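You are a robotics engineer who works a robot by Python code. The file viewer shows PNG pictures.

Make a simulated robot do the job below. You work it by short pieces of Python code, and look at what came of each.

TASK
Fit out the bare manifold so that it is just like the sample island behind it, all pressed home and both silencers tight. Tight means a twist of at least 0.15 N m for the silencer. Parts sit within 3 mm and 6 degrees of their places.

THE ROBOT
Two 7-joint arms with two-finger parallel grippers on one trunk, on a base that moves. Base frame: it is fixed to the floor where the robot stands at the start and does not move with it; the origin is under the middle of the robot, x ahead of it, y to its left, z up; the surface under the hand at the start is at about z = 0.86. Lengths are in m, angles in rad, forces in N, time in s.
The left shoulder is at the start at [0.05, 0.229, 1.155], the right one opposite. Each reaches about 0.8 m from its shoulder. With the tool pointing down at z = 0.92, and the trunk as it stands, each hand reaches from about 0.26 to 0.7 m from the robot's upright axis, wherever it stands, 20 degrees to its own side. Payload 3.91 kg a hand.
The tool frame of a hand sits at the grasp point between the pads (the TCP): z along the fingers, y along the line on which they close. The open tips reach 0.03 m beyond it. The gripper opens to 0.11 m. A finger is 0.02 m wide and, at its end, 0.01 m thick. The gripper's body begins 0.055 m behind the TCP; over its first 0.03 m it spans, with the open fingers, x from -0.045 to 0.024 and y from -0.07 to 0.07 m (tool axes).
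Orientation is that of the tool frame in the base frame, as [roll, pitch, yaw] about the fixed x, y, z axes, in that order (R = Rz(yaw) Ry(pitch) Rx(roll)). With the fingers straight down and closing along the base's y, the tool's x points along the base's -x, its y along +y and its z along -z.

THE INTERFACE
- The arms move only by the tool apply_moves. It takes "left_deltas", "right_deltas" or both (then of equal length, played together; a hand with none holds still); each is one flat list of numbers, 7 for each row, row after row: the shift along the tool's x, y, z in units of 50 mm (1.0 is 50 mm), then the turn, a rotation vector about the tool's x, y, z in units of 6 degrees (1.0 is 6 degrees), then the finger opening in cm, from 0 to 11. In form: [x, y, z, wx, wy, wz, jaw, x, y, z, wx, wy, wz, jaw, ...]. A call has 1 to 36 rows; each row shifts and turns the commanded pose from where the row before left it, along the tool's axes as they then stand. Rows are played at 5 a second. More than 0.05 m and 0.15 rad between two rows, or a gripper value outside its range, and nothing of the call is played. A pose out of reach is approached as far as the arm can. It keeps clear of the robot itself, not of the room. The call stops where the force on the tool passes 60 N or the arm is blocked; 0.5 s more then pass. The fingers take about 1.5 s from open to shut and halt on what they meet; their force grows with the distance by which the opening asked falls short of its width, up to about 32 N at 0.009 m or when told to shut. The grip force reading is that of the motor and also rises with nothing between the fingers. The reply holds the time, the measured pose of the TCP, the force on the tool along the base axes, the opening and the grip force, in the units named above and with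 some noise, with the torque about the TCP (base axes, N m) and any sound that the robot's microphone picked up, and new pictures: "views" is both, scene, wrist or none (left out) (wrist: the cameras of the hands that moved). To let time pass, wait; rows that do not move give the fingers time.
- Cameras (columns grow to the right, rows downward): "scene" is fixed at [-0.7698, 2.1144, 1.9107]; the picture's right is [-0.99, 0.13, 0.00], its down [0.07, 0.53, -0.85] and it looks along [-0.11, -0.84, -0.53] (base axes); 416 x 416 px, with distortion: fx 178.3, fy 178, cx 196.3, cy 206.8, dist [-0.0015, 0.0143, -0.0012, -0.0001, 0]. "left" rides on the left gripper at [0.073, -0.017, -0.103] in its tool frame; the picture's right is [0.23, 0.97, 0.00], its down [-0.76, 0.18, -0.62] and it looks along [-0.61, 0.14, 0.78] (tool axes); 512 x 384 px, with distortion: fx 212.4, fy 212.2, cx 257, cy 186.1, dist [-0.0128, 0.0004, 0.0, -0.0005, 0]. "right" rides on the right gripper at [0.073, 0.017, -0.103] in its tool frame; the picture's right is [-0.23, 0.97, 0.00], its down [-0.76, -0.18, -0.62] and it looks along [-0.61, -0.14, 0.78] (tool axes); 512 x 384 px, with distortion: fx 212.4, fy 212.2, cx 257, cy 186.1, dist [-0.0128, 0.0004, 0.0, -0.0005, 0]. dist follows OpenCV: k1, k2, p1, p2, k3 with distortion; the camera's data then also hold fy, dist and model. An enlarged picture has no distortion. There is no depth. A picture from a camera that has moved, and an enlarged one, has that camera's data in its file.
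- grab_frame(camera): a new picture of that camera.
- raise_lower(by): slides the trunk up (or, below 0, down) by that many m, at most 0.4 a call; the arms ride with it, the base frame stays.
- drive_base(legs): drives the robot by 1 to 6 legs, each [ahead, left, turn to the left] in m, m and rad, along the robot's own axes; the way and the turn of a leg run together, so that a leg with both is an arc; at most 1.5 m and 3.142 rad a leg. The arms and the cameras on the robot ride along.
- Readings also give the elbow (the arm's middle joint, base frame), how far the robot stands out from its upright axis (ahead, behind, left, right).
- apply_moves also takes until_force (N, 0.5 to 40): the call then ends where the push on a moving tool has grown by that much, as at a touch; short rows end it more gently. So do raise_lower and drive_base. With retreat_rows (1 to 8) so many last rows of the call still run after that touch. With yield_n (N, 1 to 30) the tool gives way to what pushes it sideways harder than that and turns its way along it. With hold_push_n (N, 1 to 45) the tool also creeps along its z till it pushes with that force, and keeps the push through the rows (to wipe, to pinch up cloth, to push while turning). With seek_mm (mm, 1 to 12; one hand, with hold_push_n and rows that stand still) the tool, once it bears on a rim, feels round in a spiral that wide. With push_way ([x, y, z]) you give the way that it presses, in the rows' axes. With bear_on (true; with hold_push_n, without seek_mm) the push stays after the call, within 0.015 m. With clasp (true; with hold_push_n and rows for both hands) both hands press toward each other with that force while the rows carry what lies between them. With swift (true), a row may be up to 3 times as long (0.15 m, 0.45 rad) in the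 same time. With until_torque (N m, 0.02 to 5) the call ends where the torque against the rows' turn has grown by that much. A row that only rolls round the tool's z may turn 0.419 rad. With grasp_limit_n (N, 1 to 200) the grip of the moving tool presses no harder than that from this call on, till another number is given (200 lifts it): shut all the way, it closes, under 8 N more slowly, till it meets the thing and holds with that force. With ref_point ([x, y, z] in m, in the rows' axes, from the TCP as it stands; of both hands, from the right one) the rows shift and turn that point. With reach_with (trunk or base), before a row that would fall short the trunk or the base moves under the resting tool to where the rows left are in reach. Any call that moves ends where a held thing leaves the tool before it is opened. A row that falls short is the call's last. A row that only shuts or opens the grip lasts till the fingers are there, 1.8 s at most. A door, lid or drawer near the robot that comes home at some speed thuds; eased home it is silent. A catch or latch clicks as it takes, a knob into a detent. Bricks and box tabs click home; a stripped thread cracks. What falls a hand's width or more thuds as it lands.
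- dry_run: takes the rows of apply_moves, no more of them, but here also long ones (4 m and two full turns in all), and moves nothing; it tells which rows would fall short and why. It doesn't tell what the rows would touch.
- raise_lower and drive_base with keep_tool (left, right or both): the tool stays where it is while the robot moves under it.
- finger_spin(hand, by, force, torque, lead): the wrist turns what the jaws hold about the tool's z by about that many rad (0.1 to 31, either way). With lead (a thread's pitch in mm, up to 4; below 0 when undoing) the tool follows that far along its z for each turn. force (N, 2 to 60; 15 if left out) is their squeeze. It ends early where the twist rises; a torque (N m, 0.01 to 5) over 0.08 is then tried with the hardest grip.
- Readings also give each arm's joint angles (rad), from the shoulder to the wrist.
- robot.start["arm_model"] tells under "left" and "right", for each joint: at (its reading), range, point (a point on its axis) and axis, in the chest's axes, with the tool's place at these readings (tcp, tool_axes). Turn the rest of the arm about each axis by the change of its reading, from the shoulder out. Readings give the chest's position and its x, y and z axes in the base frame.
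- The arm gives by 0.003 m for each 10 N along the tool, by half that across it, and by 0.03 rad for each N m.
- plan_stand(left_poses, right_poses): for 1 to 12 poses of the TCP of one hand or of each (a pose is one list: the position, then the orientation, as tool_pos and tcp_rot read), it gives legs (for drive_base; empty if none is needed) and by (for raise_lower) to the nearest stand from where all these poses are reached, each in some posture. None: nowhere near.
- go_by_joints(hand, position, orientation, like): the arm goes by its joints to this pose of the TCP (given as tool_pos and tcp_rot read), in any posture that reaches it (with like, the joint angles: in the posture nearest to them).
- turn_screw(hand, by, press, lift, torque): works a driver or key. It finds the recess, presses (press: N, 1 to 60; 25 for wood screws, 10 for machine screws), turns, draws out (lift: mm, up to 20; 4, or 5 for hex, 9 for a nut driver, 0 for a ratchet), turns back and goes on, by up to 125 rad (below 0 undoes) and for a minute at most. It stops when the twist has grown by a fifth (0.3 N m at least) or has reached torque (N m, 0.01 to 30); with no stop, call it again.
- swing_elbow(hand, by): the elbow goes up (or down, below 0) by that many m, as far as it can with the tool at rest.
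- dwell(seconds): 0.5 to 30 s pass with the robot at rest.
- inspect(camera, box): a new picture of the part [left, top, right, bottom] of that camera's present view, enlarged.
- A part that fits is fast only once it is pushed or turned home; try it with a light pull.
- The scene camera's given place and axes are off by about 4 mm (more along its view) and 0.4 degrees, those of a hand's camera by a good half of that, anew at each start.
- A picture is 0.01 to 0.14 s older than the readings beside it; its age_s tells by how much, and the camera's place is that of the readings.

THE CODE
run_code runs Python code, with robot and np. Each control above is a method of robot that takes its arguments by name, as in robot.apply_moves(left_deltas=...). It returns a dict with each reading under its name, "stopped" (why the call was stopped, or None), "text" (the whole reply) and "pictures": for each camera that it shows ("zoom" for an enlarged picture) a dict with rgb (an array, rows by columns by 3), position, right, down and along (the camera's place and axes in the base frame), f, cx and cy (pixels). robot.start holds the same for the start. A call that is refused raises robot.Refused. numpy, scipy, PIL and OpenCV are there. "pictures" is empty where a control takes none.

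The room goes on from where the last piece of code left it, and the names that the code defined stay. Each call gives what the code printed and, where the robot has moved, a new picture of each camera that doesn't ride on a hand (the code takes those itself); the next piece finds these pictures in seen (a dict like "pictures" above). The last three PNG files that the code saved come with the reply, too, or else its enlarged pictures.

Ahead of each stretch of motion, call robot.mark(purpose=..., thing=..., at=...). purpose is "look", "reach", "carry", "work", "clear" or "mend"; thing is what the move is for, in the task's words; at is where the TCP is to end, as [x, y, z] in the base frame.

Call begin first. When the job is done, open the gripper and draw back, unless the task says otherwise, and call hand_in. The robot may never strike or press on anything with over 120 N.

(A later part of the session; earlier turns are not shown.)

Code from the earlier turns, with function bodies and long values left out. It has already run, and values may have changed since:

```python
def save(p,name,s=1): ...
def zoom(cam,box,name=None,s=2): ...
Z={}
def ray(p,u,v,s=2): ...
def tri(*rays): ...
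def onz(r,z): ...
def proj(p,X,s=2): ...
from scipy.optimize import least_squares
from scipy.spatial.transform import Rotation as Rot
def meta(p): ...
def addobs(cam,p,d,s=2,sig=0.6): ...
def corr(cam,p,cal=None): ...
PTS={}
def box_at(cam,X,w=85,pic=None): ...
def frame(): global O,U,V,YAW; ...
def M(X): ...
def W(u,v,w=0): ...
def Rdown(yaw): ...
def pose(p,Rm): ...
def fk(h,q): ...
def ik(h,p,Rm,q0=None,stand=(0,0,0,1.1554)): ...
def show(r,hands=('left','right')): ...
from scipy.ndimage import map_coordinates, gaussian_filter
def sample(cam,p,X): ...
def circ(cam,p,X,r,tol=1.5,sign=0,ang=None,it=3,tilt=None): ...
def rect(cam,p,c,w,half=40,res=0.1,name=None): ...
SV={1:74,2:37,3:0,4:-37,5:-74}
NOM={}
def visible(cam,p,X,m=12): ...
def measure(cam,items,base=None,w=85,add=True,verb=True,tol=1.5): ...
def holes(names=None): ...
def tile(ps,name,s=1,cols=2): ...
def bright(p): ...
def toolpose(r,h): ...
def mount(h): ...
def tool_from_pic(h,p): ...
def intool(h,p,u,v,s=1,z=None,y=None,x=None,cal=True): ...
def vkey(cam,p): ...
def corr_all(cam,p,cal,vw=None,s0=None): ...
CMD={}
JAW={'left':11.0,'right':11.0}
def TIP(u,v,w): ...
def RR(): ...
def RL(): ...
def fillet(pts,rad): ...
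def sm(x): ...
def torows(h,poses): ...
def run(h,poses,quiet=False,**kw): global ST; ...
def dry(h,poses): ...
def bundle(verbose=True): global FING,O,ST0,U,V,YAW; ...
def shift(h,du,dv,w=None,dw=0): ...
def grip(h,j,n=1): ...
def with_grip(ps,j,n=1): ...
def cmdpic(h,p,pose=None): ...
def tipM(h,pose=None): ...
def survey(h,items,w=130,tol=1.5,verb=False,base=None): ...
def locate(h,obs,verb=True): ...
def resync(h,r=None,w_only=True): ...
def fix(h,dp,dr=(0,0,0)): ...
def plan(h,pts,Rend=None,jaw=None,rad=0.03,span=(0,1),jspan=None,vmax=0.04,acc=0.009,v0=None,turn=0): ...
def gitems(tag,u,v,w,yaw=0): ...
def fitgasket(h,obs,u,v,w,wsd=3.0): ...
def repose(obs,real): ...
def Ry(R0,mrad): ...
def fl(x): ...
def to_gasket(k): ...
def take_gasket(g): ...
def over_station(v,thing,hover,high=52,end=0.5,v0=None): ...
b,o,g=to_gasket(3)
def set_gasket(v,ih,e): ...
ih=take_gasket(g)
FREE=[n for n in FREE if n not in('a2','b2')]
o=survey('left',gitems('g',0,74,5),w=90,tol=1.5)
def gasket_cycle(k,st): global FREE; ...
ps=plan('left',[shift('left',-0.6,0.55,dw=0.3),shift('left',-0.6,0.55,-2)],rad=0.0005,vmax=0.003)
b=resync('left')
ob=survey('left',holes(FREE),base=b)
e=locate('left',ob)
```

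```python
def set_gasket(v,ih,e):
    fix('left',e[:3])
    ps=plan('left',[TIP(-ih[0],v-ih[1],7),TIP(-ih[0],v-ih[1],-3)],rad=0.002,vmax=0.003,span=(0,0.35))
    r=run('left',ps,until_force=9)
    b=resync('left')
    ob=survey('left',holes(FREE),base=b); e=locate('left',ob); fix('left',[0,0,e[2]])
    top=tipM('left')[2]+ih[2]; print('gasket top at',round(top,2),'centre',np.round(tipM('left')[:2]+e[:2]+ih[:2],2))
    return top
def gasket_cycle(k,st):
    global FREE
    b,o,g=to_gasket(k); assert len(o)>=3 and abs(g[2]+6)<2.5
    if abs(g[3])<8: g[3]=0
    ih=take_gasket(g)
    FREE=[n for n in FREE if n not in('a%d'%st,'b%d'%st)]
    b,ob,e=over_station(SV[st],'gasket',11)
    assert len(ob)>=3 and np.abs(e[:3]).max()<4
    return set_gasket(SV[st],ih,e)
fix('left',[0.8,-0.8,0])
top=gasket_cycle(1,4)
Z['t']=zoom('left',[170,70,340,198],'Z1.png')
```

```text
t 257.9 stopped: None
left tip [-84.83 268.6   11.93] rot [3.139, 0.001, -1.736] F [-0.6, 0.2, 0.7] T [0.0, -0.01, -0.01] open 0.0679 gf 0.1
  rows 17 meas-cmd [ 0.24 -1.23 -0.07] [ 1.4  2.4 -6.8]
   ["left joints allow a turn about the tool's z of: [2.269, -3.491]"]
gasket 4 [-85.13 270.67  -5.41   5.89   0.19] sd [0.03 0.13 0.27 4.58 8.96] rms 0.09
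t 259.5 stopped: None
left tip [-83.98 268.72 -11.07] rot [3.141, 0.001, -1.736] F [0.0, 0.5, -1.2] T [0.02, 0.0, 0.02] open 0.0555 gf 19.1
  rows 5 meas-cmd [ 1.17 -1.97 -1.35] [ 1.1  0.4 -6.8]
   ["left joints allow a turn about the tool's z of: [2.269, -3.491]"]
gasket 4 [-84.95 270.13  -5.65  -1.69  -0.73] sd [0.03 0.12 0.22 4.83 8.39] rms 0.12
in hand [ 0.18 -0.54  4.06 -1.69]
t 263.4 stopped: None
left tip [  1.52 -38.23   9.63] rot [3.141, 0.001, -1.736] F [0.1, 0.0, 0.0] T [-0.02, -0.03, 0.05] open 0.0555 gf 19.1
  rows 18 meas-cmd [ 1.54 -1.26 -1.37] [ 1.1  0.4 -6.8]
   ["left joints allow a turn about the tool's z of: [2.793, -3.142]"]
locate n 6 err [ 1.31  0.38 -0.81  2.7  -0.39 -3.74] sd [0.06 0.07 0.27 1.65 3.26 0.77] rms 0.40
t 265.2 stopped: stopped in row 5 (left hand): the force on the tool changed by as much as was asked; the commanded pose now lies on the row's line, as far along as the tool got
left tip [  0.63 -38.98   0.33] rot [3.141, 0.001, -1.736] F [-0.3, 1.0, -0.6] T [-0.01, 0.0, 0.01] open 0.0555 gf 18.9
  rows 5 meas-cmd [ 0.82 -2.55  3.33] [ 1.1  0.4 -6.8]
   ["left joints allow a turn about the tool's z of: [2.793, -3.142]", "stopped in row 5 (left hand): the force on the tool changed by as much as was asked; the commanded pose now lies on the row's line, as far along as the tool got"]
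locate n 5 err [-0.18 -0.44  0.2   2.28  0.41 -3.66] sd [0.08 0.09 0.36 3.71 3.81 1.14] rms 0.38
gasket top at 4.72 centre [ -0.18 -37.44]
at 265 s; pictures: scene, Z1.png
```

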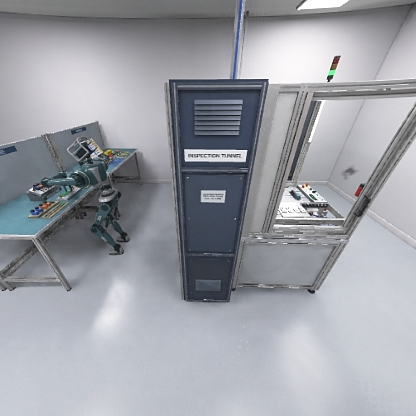

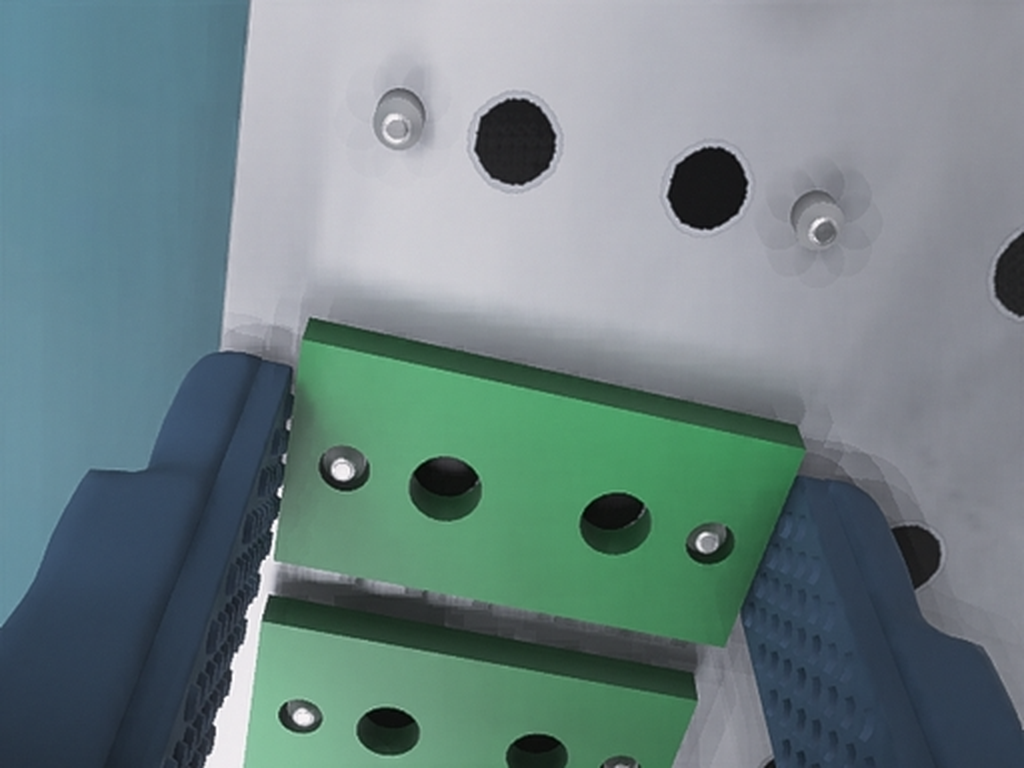

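```python
b,o,g=to_gasket(0); assert len(o)>=3 and abs(g[2]+6)<2.5
if abs(g[3])<8: g[3]=0
ih=take_gasket(g)
FREE=[n for n in FREE if n not in('a5','b5')]
b,ob,e=over_station(-74,'gasket',11)
print([o[2] for o in ob])
save(b,'L.png',2)
Z['t']=zoom('left',[170,70,400,242],'Z1.png')
```

```text
t 269.2 stopped: None
left tip [-84.89 219.26  10.13] rot [3.141, 0.001, -1.736] F [-0.8, -0.2, -0.7] T [0.01, -0.05, -0.04] open 0.0676 gf 0.0
  rows 17 meas-cmd [ 0.03 -1.77 -1.87] [ 1.1  0.4 -6.8]
   ["left joints allow a turn about the tool's z of: [2.443, -3.316]"]
gasket 4 [-84.12 221.23  -5.63   5.43  -0.05] sd [0.03 0.13 0.26 4.54 8.95] rms 0.06
t 270.9 stopped: None
left tip [-83.33 218.4  -11.17] rot [3.141, 0.001, -1.736] F [0.4, 0.0, 0.6] T [0.03, 0.01, 0.0] open 0.0557 gf 18.6
  rows 5 meas-cmd [ 0.8  -2.86 -1.23] [ 1.1  0.4 -6.8]
   ["left joints allow a turn about the tool's z of: [2.618, -3.316]"]
gasket 4 [-83.92 222.16  -5.87  -0.84   0.17] sd [0.03 0.13 0.22 4.93 8.41] rms 0.09
in hand [ 0.2   0.93  4.07 -0.84]
t 274.6 stopped: None
left tip [ -1.54 -75.48  11.23] rot [3.141, 0.001, -1.736] F [0.0, -0.7, 0.5] T [0.01, -0.03, 0.0] open 0.0556 gf 19.2
  rows 17 meas-cmd [-1.52 -1.51  0.23] [ 1.1  0.4 -6.8]
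   ["left joints allow a turn about the tool's z of: [2.793, -3.142]"]
locate n 2 err [-1.56 -1.01  0.28 -0.94  0.49 -0.84] sd [0.35 0.2  0.57 4.2  4.93 3.22] rms 0.31
['r3', 'f5']
at 275 s; pictures: scene, L.png, Z1.png
```

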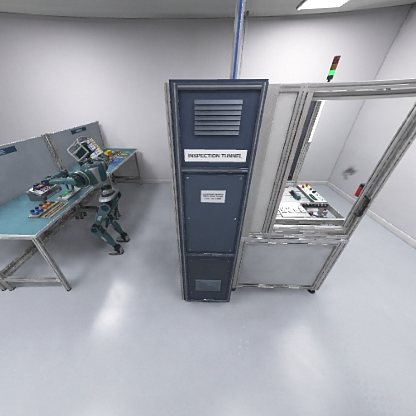

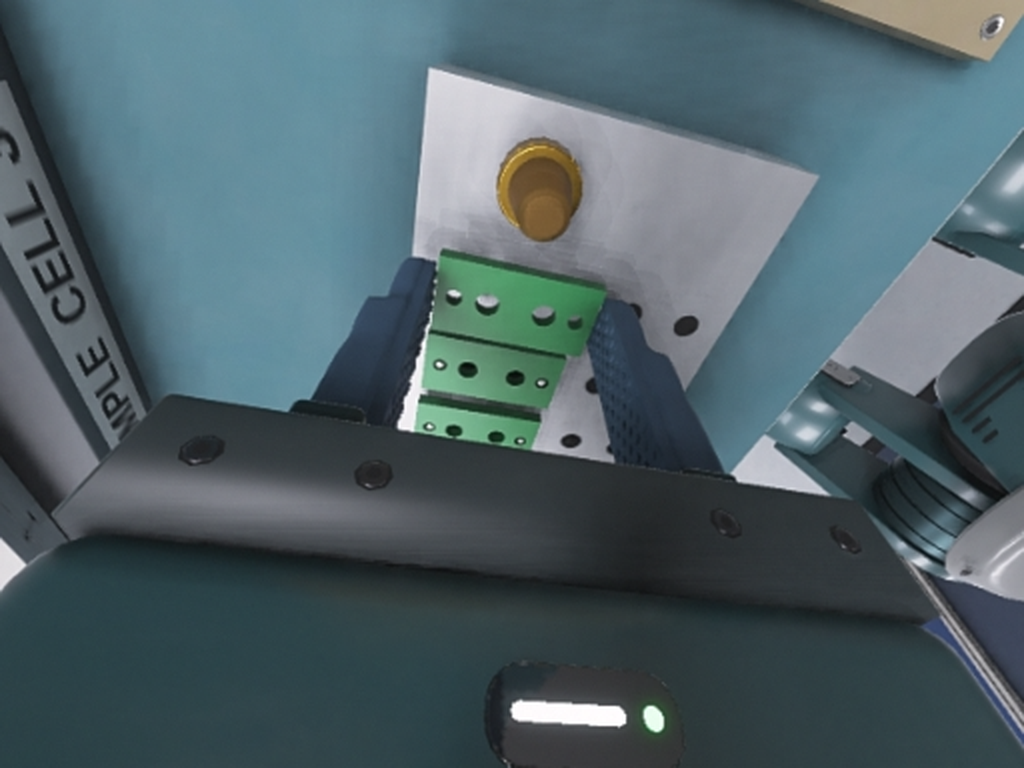

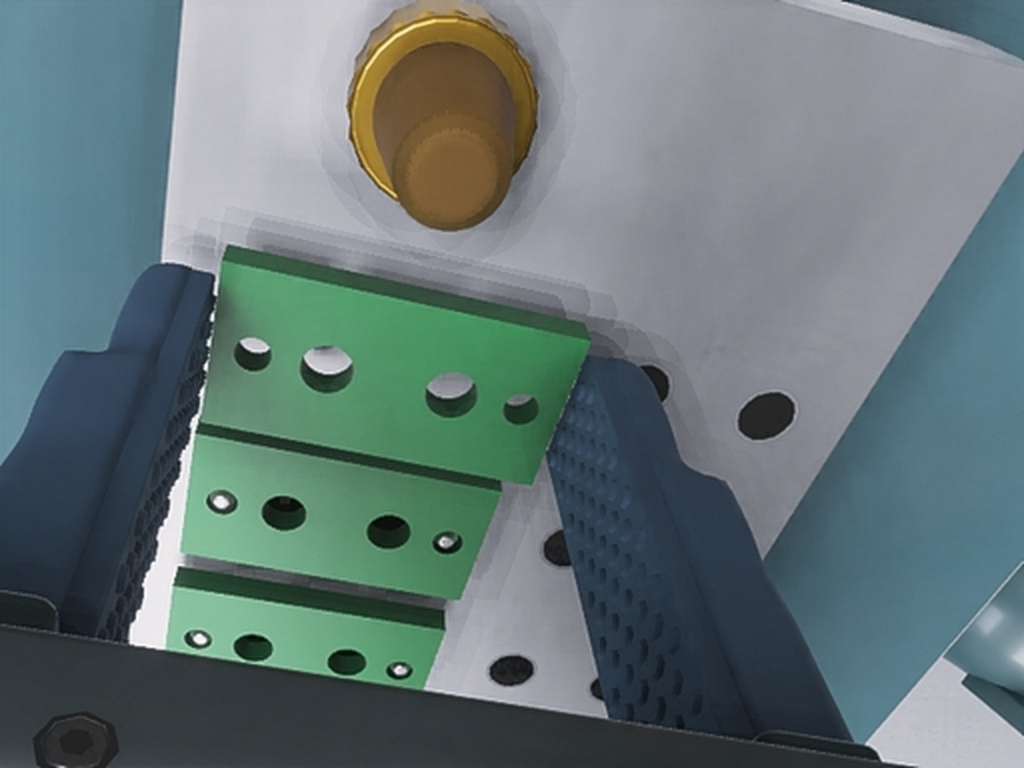

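```python
def locate(h,obs,verb=True,r0=None,rsd=5):
    P,Rt=CMD[h]; T=P+Rt[:,2]*.03; B=np.c_[U,V,[0,0,1]]
    r0=np.zeros(3) if r0 is None else np.array(r0)
    def res(x):
        Rx=Rot.from_rotvec(B@x[3:]/1000).as_matrix(); r=[]
        for _,p,n,u,v,_s,X in obs:
            Xc=Rx.T@(X-T-B@x[:3]/1000)+T
            r+=list((proj(corr(h,p),Xc,1)-[u,v])/p['f']/(5e-4*_s/0.6))
        return np.r_[r,x[:3]/2,(x[3:]-r0)/rsd]
    s=least_squares(res,np.r_[0,0,0,r0],loss='soft_l1'); sd=np.sqrt(np.diag(np.linalg.inv(s.jac.T@s.jac)))
    if verb: print('locate n',len(obs),'err',np.round(s.x,2),'sd',np.round(sd,2),'rms %.2f'%np.sqrt(np.mean(s.fun**2)))
    return s.x
def edge(h,p,A,B_,tol=2.5,sign=0):
    """straight edge between two points of one level plane; gives two points on the fitted line and the inlier share"""
    A=np.array(A);B_=np.array(B_); d=(B_-A)/np.linalg.norm(B_-A); n=np.cross([0,0,1],d)
    t=np.linspace(0,1,40); rs=np.arange(-tol,tol,0.05)
    S=sample(h,p,A+(B_-A)*t[:,None,None]+n*rs[None,:,None]/1000); ok=~np.isnan(S).any((1,2))
    if ok.sum()<12: return None
    G=np.gradient(gaussian_filter(S[ok],(0.7,2,0)),axis=1); g=np.linalg.norm(G,axis=2) if sign==0 else sign*G.sum(2)
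    rr=rs[g.argmax(1)]; s=least_squares(lambda x:x[0]+x[1]*t[ok]-rr,[np.median(rr),0],loss='cauchy',f_scale=0.1)
    return A+n*s.x[0]/1000,B_+n*(s.x[0]+s.x[1])/1000,(np.abs(s.fun)<0.2).mean()
def corner(h,base,name,u,v,su,sv,w=0):
    X=W(u,v,w); base=cmdpic(h,base)
    if not visible(h,base,X,15): return []
    p=cmdpic(h,zoom(h,box_at(h,X,110,base)))
    e1=edge(h,p,W(u+su*4,v,w),W(u+su*18,v,w)); e2=edge(h,p,W(u,v+sv*4,w),W(u,v+sv*18,w))
    if e1 is None or e2 is None or min(e1[2],e2[2])<0.8: print(name,'bad'); return []
    t=np.linalg.solve(np.c_[(e1[1]-e1[0])[:2],(e2[0]-e2[1])[:2]],(e2[0]-e1[0])[:2]); Y=e1[0]+(e1[1]-e1[0])*t[0]
    print(name,np.round(M(Y)-M(X),2))
    return [(h,meta(p),name,*proj(corr(h,p),Y,1),1.5,X)]
pins={'pin%d%d'%(st,k):(W(uu,SV[st],5.0),1.2,-1) for st in (3,4) for k,uu in enumerate((-21.5,21.5))}
op=survey('left',pins,base=b,w=70,tol=1.0,verb=True)
q=cmdpic('left',Z['t'])
for nm,px,X in (('p4r',(222,502),W(21.5,-37,5)),('p4f',(447,541),W(-21.5,-37,5)),('p3r',(198,638),W(21.5,0,5)),('p3f',(400,670),W(-21.5,0,5))):
    print(nm,np.round(M(onz(ray(corr('left',q),*px),X[2]))-M(X),2)); op.append(('left',meta(q),nm,(px[0]+.5)/2-.5,(px[1]+.5)/2-.5,1.5,X))
oc=corner('left',b,'c5f',-86.5,-134.5,1,1)+corner('left',b,'c5r',36.4,-134.5,-1,1)
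RL0=(2.6,-1.5,-3.8)
e=locate('left',ob+op[-4:]+oc,r0=RL0,rsd=2); e2=locate('left',ob,r0=RL0,rsd=2)
```

```text
pin30 [ 0.07 -0.41] r0.36 rms0.10 in0.71 BAD
pin31 [0.67 0.24] r1.38 rms0.11 in0.72 BAD
pin40 [ 0.49 -0.65] r0.56 rms0.10 in0.78 BAD
pin41 [-0.02 -0.44] r0.80 rms0.12 in0.57 BAD
p4r [1.73 1.24 0.  ]
p4f [1.67 0.84 0.  ]
p3r [2.26 1.05 0.  ]
p3f [1.89 0.98 0.  ]
c5f [2.15 0.35 0.  ]
c5r [2.41 0.84 0.  ]
locate n 8 err [-2.1  -0.75 -0.38  2.1  -1.11 -4.09] sd [0.09 0.11 0.17 1.63 1.86 1.01] rms 0.76
locate n 2 err [-1.87 -1.02 -0.05  2.5  -1.46 -3.8 ] sd [0.21 0.2  0.34 1.8  1.98 1.57] rms 0.34
at 275 s; pictures: 325_zoom.png, 326_zoom.png, 327_zoom.png
```

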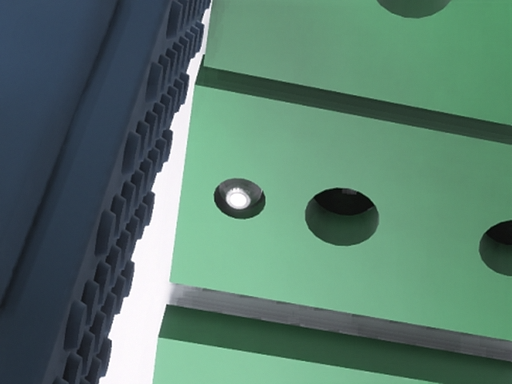

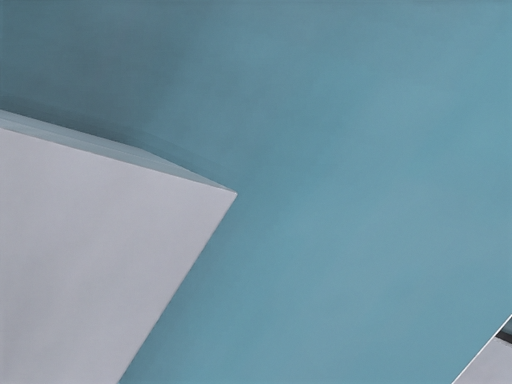

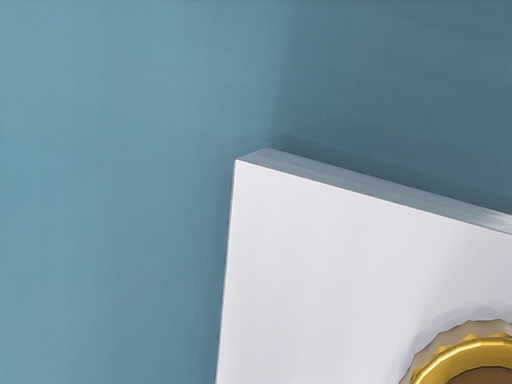

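```python
e=(e+e2)/2
fix('left',e[:3]); v=-74
ps=plan('left',[TIP(-ih[0],v-ih[1],7),TIP(-ih[0],v-ih[1],-3)],rad=0.002,vmax=0.003,span=(0,0.35))
r=run('left',ps,until_force=9)
b=resync('left')
ob=survey('left',holes(FREE),base=b)+corner('left',b,'c5f',-86.5,-134.5,1,1)+corner('left',b,'c5r',36.4,-134.5,-1,1); e=locate('left',ob,r0=RL0,rsd=2); fix('left',[0,0,e[2]])
print('top',tipM('left')[2]+ih[2],'centre',tipM('left')[:2]+e[:2]+ih[:2])
Z['t']=zoom('left',[170,90,340,218],'Z1.png')
```

```text
t 275.8 stopped: None
left tip [  1.71 -76.45   1.43] rot [-3.14, -0.001, -1.736] F [0.7, 1.9, 8.4] T [0.07, 0.0, 0.01] open 0.0557 gf 18.9
  rows 5 meas-cmd [ 1.86 -1.49  4.43] [-1.2 -1.4 -6.8]
   ["left joints allow a turn about the tool's z of: [2.793, -3.142]"]
c5f [ 0.03 -1.08  0.  ]
c5r [ 0.  -0.6  0. ]
locate n 3 err [ 0.21  0.7  -0.24  1.   -1.43 -3.6 ] sd [0.1  0.09 0.23 2.75 1.99 1.1 ] rms 0.67
top 4.586832009032591 centre [  0.2141 -73.3003]
at 276 s; pictures: scene, Z1.png
```

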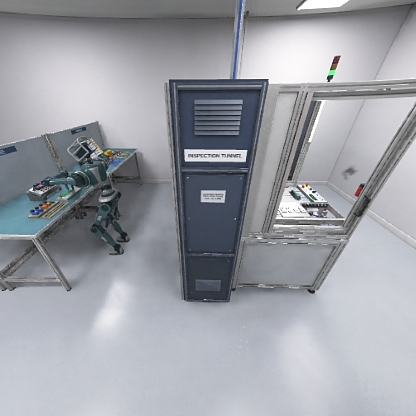

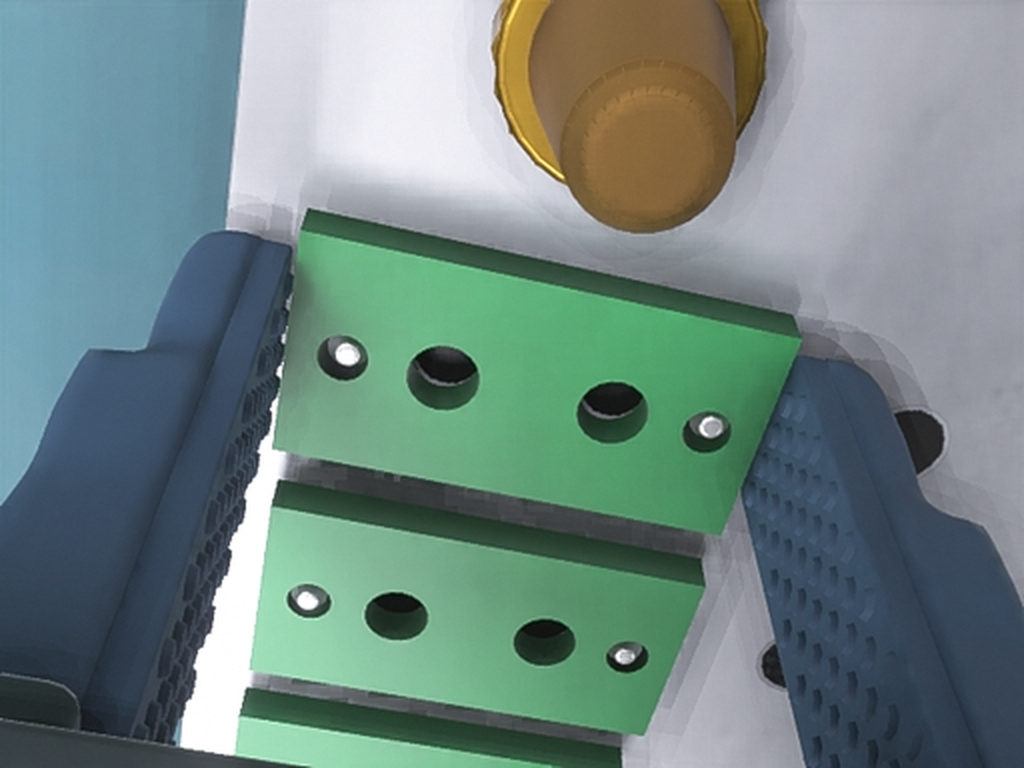

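```python
CMD['left']=(shift('left',0,0,-2.4),CMD['left'][1])
robot.mark(purpose='reach',thing='orange 3/2 valve',at=fl(TIP(35,269.7,-4)))
P1=shift('left',0,0,0.6); pre=[(P1,CMD['left'][1],5.0),(P1,CMD['left'][1],6.8)]
C0=CMD['left']; CMD['left']=(P1,C0[1]); JAW['left']=6.8
ps=plan('left',[shift('left',0,0,58),TIP(35,269.7,58),TIP(35,269.7,26)],RL(),rad=0.028,span=(0.2,0.9))
print(np.round([M(p[0])-[0,0,30] for p in ps],0).tolist())
CMD['left']=C0
r=run('left',pre+ps)
b=robot.grab_frame(camera='left')['pictures']['left']; save(b,'L.png',2)
Z['t']=zoom('left',[150,60,360,218],'Z1.png')
```

```text
[[-0.0, -75.0, 6.0], [-0.0, -75.0, 20.0], [-0.0, -74.0, 39.0], [1.0, -66.0, 52.0], [2.0, -50.0, 58.0], [5.0, -26.0, 58.0], [8.0, 8.0, 58.0], [12.0, 46.0, 58.0], [16.0, 84.0, 58.0], [20.0, 122.0, 58.0], [24.0, 160.0, 58.0], [27.0, 195.0, 58.0], [30.0, 223.0, 58.0], [33.0, 245.0, 58.0], [34.0, 261.0, 53.0], [35.0, 268.0, 40.0], [35.0, 270.0, 30.0], [35.0, 270.0, 26.0]]
t 280.4 stopped: None
left tip [ 36.4  269.26  24.23] rot [-3.14, -0.001, -1.736] F [0.7, -0.3, 0.6] T [0.0, 0.0, -0.02] open 0.0677 gf 0.1
  rows 20 meas-cmd [ 1.35 -0.41 -1.77] [-1.2 -1.4 -6.8]
   ["left joints allow a turn about the tool's z of: [2.094, -3.665]"]
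at 280 s; pictures: scene, L.png, Z1.png
```

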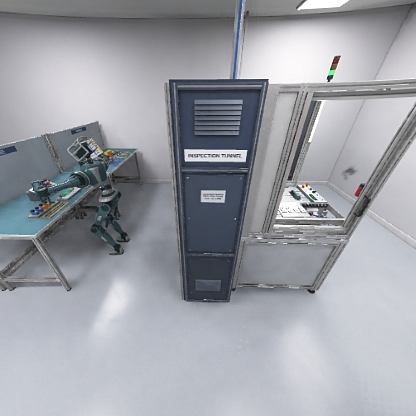

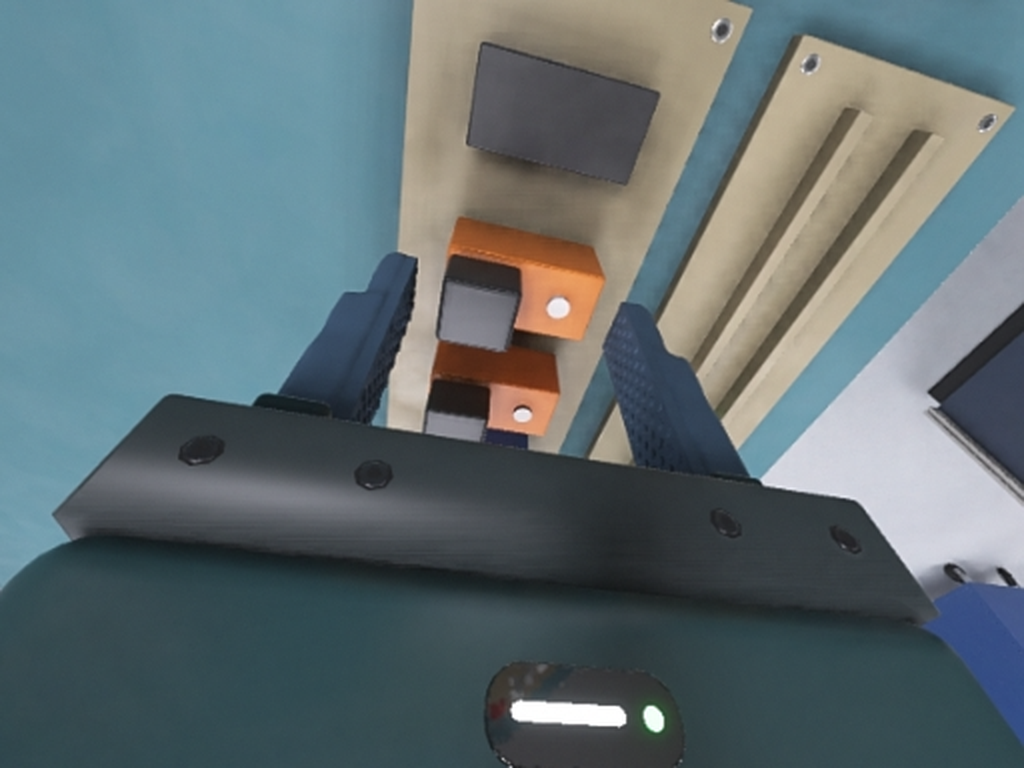

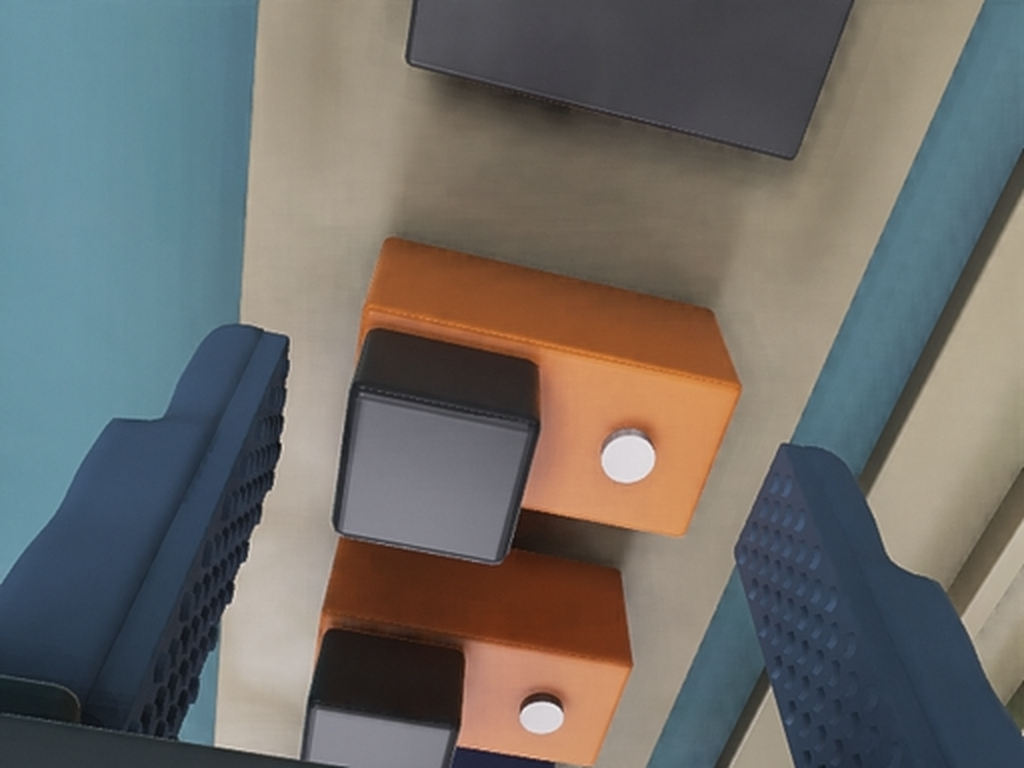

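```python
it={'v1btn':(PTS['v1btn'],3.5,-1),'v2btn':(PTS['v2btn'],3.5,-1),'vt0f':(PTS['vt0f']+[0,0,.0],3.4,0),'gt0f':(PTS['gt0f'],3.4,0)}
ov=survey('left',it,base=b,w=90,tol=2.0,verb=True)
e=locate('left',ov,r0=RL0,rsd=2)
def truepose(h,e):
    B=np.c_[U,V,[0,0,1]]; P,Rt=CMD[h]; T=P+Rt[:,2]*.03+B@np.array(e[:3])/1000
    R2=Rot.from_rotvec(B@np.array(e[3:])/1000).as_matrix()@Rt; return (T-R2[:,2]*.03,R2)
q=cmdpic('left',Z['t'],truepose('left',e))
def ed(q,a,b_,w,tol=2.5,sign=0):
    f=edge('left',q,W(*a,w),W(*b_,w),tol,sign); return np.round(M(f[0]),2),np.round(M(f[1]),2),f[2]
print('foot side',ed(q,(12,256),(58,256),-9.5))
print('top far side',ed(q,(10,283),(28,283),19.8))
print('top front',ed(q,(7,259),(7,280),19.8))
print('blank far',ed(q,(12,228),(58,228),3))
rect('left',q,(35,269.7),19.8,half=40,res=0.1,name='Z2.png');
```

```text
v1btn [-1.39  0.69] r4.04 rms0.02 in1.00 BAD
v2btn [-2.01  1.34] r4.02 rms0.03 in1.00 BAD
vt0f [-0.77  0.05] r2.35 rms0.12 in0.61 BAD
gt0f [-1.85 -0.87] r3.00 rms0.07 in0.86 BAD
locate n 0 err [ 0.   0.   0.   2.6 -1.5 -3.8] sd [2. 2. 2. 2. 2. 2.] rms 0.00
foot side (array([ 12. , 256.7,  -9.5]), array([ 58.  , 256.74,  -9.5 ]), np.float64(1.0))
top far side (array([ 10.  , 284.07,  19.8 ]), array([ 28.  , 284.13,  19.8 ]), np.float64(1.0))
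top front (array([  5.75, 259.  ,  19.8 ]), array([  5.66, 280.  ,  19.8 ]), np.float64(0.975))
blank far (array([ 12.  , 228.59,   3.  ]), array([ 58.  , 228.83,   3.  ]), np.float64(1.0))
at 280 s; pictures: Z2.png
```

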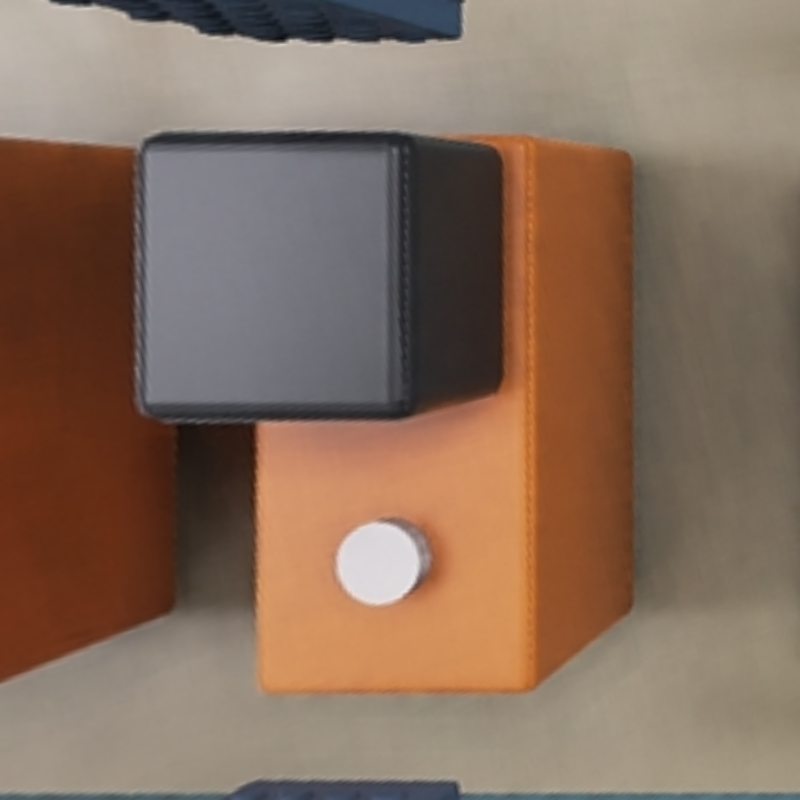

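```python
it={'v1btn':(PTS['v1btn']+U*-.0014,4.03,-1),'v2btn':(PTS['v2btn']+U*-.002,4.03,-1),'vt0f':(PTS['vt0f']+U*-.0012,3.0,0),'gt0f':(PTS['gt0f']+U*-.0018+V*-.0008,3.0,0)}
ov=survey('left',it,base=b,w=90,tol=0.7,verb=True); ov=[o[:6]+(PTS[o[2]],) for o in ov]
e=locate('left',ov,r0=RL0,rsd=2)
fix('left',e[:3])
VU=34.9
ps=plan('left',[TIP(VU,269.7,12),TIP(VU,269.7,-4)],vmax=0.015,rad=0.01)
r=run('left',with_grip(ps,0.0))
b=robot.grab_frame(camera='left')['pictures']['left']; print(M(tool_from_pic('left',b)[0])-[0,0,30])
Z['t']=zoom('left',[150,60,360,218],'Z1.png')
```

```text
v1btn [0.01 0.69] r4.04 rms0.02 in1.00 
v2btn [0.06 0.93] r4.33 rms0.13 in0.53 BAD
vt0f [-0.23 -0.37] r2.98 rms0.08 in0.90 
gt0f [-0.06 -0.07] r3.00 rms0.07 in0.90 
locate n 3 err [ 1.16 -0.07 -1.25  3.46  2.04 -3.91] sd [0.12 0.11 0.23 2.21 1.35 0.86] rms 0.94
t 282.5 stopped: None
left tip [ 36.34 268.34  -3.57] rot [-3.14, -0.001, -1.736] F [-0.7, -0.3, -0.2] T [-0.03, 0.0, 0.04] open 0.0553 gf 31.8
  rows 5 meas-cmd [ 1.39 -1.33  0.43] [-1.2 -1.4 -6.8]
   ["left joints allow a turn about the tool's z of: [2.094, -3.665]"]
[ 36.7337 268.5408  -4.028 ]
at 283 s; pictures: scene, Z1.png
```

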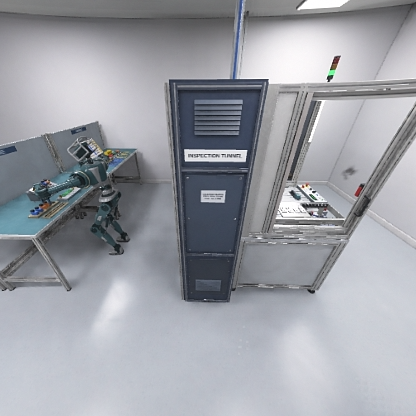

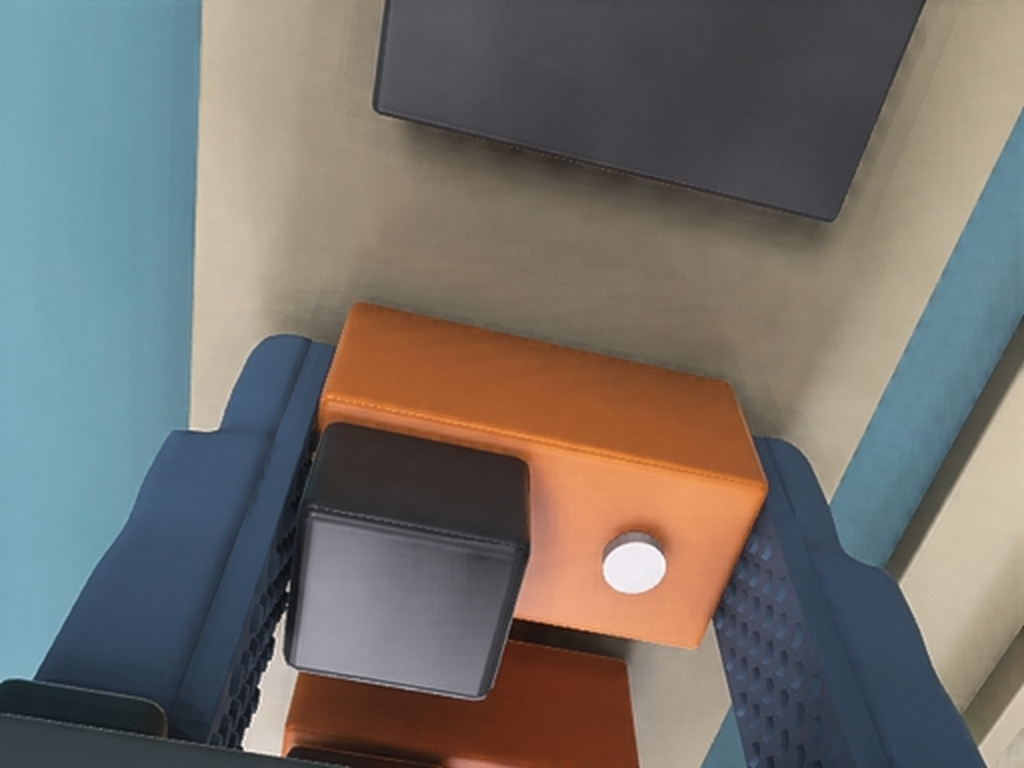

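```python
def valve_feats(wb=-5.5,verb=True):
    """features of the held valve against the tip; wb: height of its foot over the tip"""
    c=tipM('left'); q=cmdpic('left',zoom('left',[185,105,325,210])); out={}
    f=circ('left',q,W(c[0]-14,c[1],c[2]+wb+32.1),4.0,sign=-1,tol=1.8); out['btn']=np.r_[M(f[0])-c,f[1]]
    for n,a,b_,w in (('foot',(-20,-13.6),(20,-13.6),wb),('far',(-24,13.6),(-6,13.6),wb+29.3),('solfar',(7,12),(22,12),wb+48),):
        g=edge('left',q,W(c[0]+a[0],c[1]+a[1],c[2]+w),W(c[0]+b_[0],c[1]+b_[1],c[2]+w),2.5)
        if g is not None: out[n]=np.r_[(M(g[0])-c)[1],(M(g[1])-c)[1],g[2]]
    if verb: print({k:np.round(v,2).tolist() for k,v in out.items()})
    return out
vf=valve_feats()
it={'v2btn':(PTS['v2btn'],4.03,-1),'vt0f':(PTS['vt0f'],3.0,0),'gt0f':(PTS['gt0f'],3.0,0)}
ov=survey('left',it,base=b,w=90,tol=1.2,verb=True)
robot.mark(purpose='carry',thing='orange 3/2 valve',at=fl(TIP(0,-74,10.5)))
ps=plan('left',[shift('left',0,0,78),TIP(0,-74,78),TIP(0,-74,42)],RL(),rad=0.03,span=(0.2,0.9),v0=(0.024,0.012))
print(np.round([M(p[0])-[0,0,30] for p in ps],0).tolist())
r=run('left',ps)
b=robot.grab_frame(camera='left')['pictures']['left']; save(b,'L.png',2)
vf2=valve_feats()
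Z['S']=zoom('scene',[58,176,82,200],'Z2.png')
pR=robot.grab_frame(camera='right')['pictures']['right']; save(pR,'R.png',2)
```

```text
{'btn': [-13.59, -0.37, 26.6, 3.97], 'foot': [-13.72, -13.63, 1.0], 'far': [13.04, 13.09, 1.0], 'solfar': [11.93, 11.99, 1.0]}
vt0f [ 0.39 -0.19] r2.95 rms0.06 in0.92 
[[35.0, 270.0, 2.0], [35.0, 270.0, 13.0], [35.0, 270.0, 25.0], [35.0, 270.0, 44.0], [35.0, 267.0, 63.0], [34.0, 257.0, 74.0], [32.0, 239.0, 78.0], [29.0, 212.0, 78.0], [25.0, 177.0, 78.0], [22.0, 139.0, 78.0], [18.0, 101.0, 78.0], [14.0, 63.0, 78.0], [10.0, 26.0, 78.0], [7.0, -6.0, 78.0], [4.0, -33.0, 78.0], [2.0, -54.0, 77.0], [1.0, -67.0, 70.0], [0.0, -73.0, 56.0], [0.0, -74.0, 46.0], [0.0, -74.0, 42.0]]
t 286.8 stopped: None
left tip [  0.11 -76.39  42.53] rot [3.141, -0.001, -1.736] F [-0.2, -0.8, -0.6] T [-0.02, -0.01, 0.0] open 0.0553 gf 32.1
  rows 20 meas-cmd [ 0.13 -2.36  0.53] [-0.9  0.7 -6.8]
   ["left joints allow a turn about the tool's z of: [2.793, -3.142]"]
{'btn': [-13.6, -0.36, 26.6, 3.98], 'foot': [-13.76, -13.67, 0.98], 'far': [12.77, 13.08, 1.0], 'solfar': [11.58, 11.74, 0.9]}
at 287 s; pictures: scene, L.png, Z2.png, R.png
```

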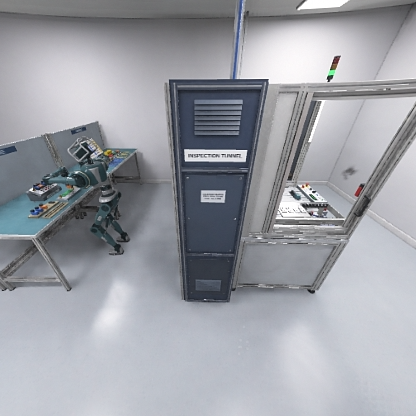

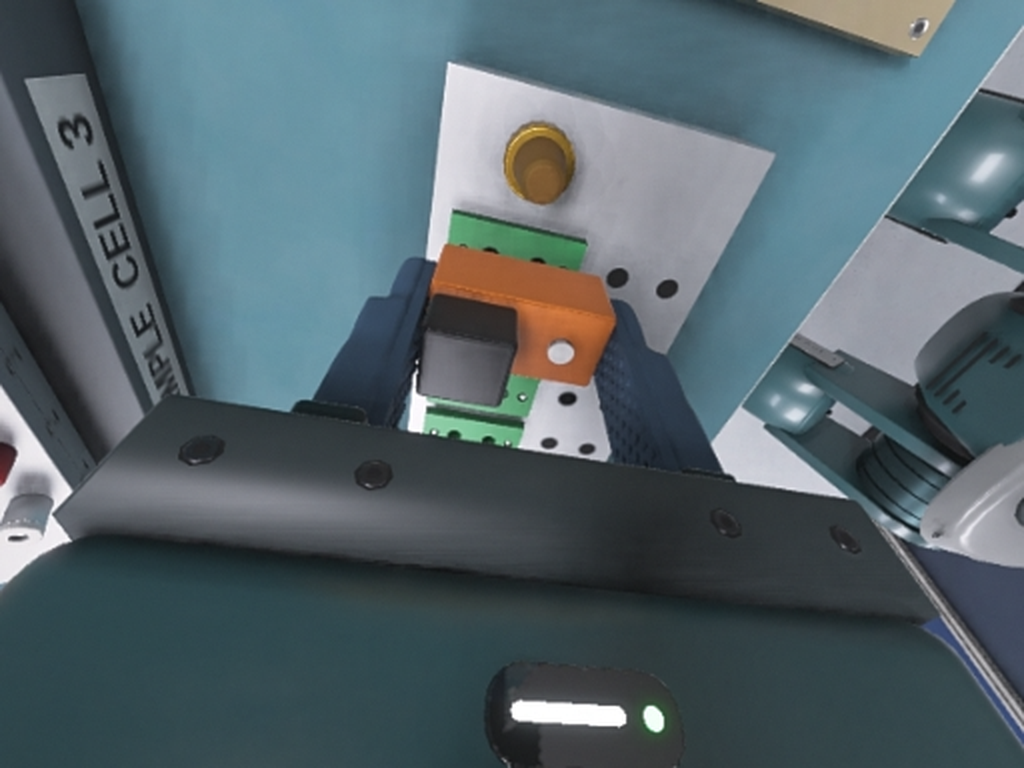

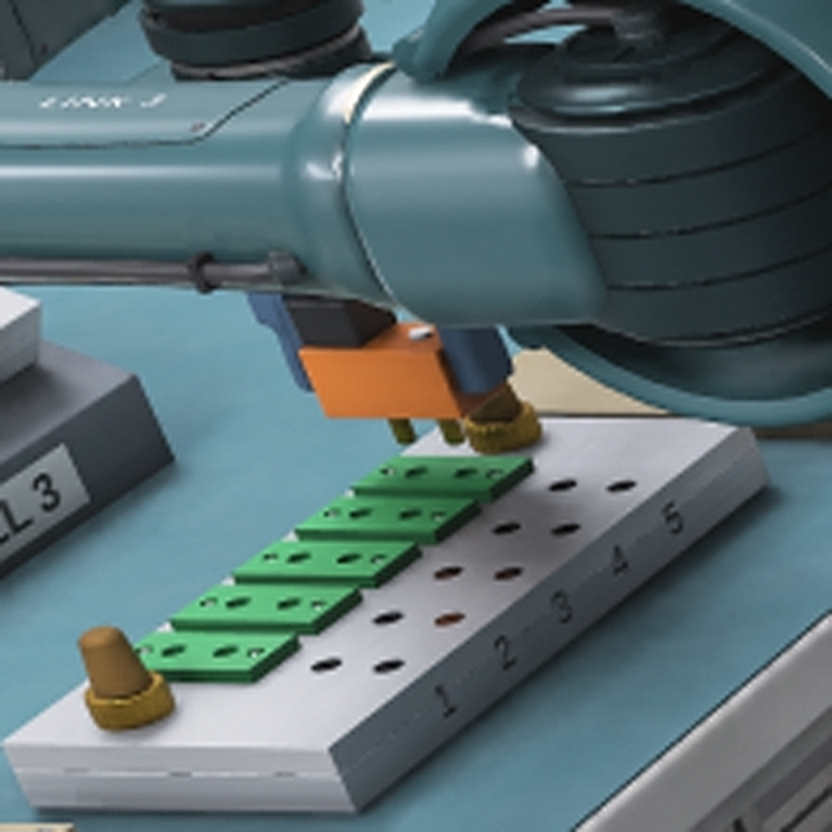

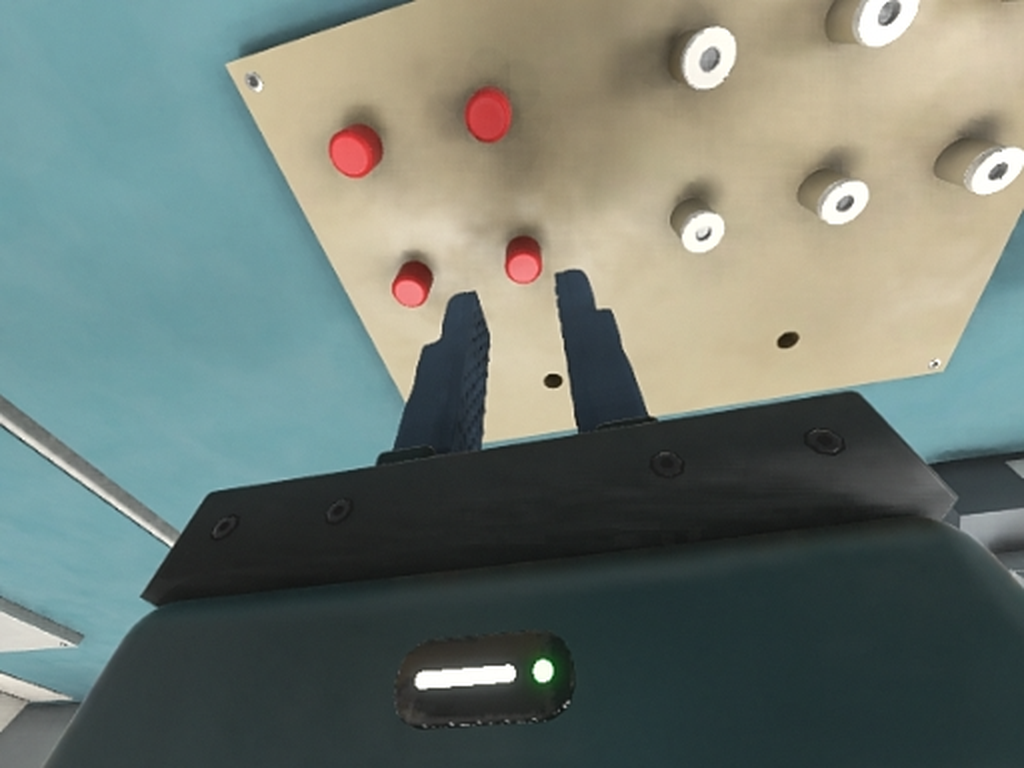

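```python
FREE=[n for n in NOM if n[0] in 'fr']
def locL(b=None,corners=True):
    if b is None: b=robot.grab_frame(camera='left')['pictures']['left']
    ob=survey('left',holes(FREE),base=b,tol=2.5)
    if corners: ob+=corner('left',b,'c5f',-86.5,-134.5,1,1)+corner('left',b,'c5r',36.4,-134.5,-1,1)
    print([o[2] for o in ob]); return locate('left',ob,r0=RL0,rsd=2),ob
e,ob=locL(b)
assert len(ob)>=4
fix('left',e[:3]); ih=np.array([0.19,-0.1,-5.5]); v=-74
ps=plan('left',[TIP(-ih[0],v-ih[1],33),TIP(-ih[0],v-ih[1],8)],rad=0.003,vmax=0.005)
r=run('left',ps,until_force=8)
b=resync('left') if r['stopped'] else None
e,ob=locL(b); print(tipM('left')+e[:3])
vf2=valve_feats()
Z['S']=zoom('scene',[58,176,82,200],'Z2.png')
Z['t']=zoom('left',[150,60,360,218],'Z1.png')
```

```text
c5f [ 0.9  -0.06  0.  ]
c5r [1.18 0.38 0.  ]
['f2', 'r2', 'r3', 'f5', 'r5', 'c5f', 'c5r']
locate n 7 err [-0.79 -0.48 -0.48  2.98 -1.02 -4.62] sd [0.13 0.14 0.25 1.43 2.   0.85] rms 0.59
t 289.0 stopped: stopped in row 8 (left hand): the force on the tool changed by as much as was asked; the commanded pose now lies on the row's line, as far along as the tool got
left tip [  0.11 -74.37  16.93] rot [3.141, 0.002, -1.733] F [-0.9, 1.3, -2.2] T [0.01, 0.03, -0.01] open 0.0553 gf 32.1
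  rows 8 meas-cmd [ 0.32 -0.53  8.93] [ 2.1  0.3 -3.8]
   ["left joints allow a turn about the tool's z of: [2.793, -3.142]", "stopped in row 8 (left hand): the force on the tool changed by as much as was asked; the commanded pose now lies on the row's line, as far along as the tool got"]
c5f [ 0.06 -1.04  0.  ]
c5r [ 0.28 -0.62  0.  ]
['r3', 'f5', 'c5f', 'c5r']
locate n 4 err [ 0.01  0.65 -0.28  2.13 -1.53 -4.09] sd [0.11 0.13 0.21 1.67 1.98 1.07] rms 0.60
[ -0.185  -73.2471  16.624 ]
{'btn': [-13.6, -0.15, 26.6, 3.95], 'foot': [-14.04, -13.94, 1.0], 'far': [12.69, 13.15, 1.0], 'solfar': [11.87, 12.04, 1.0]}
at 289 s; pictures: scene, Z2.png, Z1.png
```

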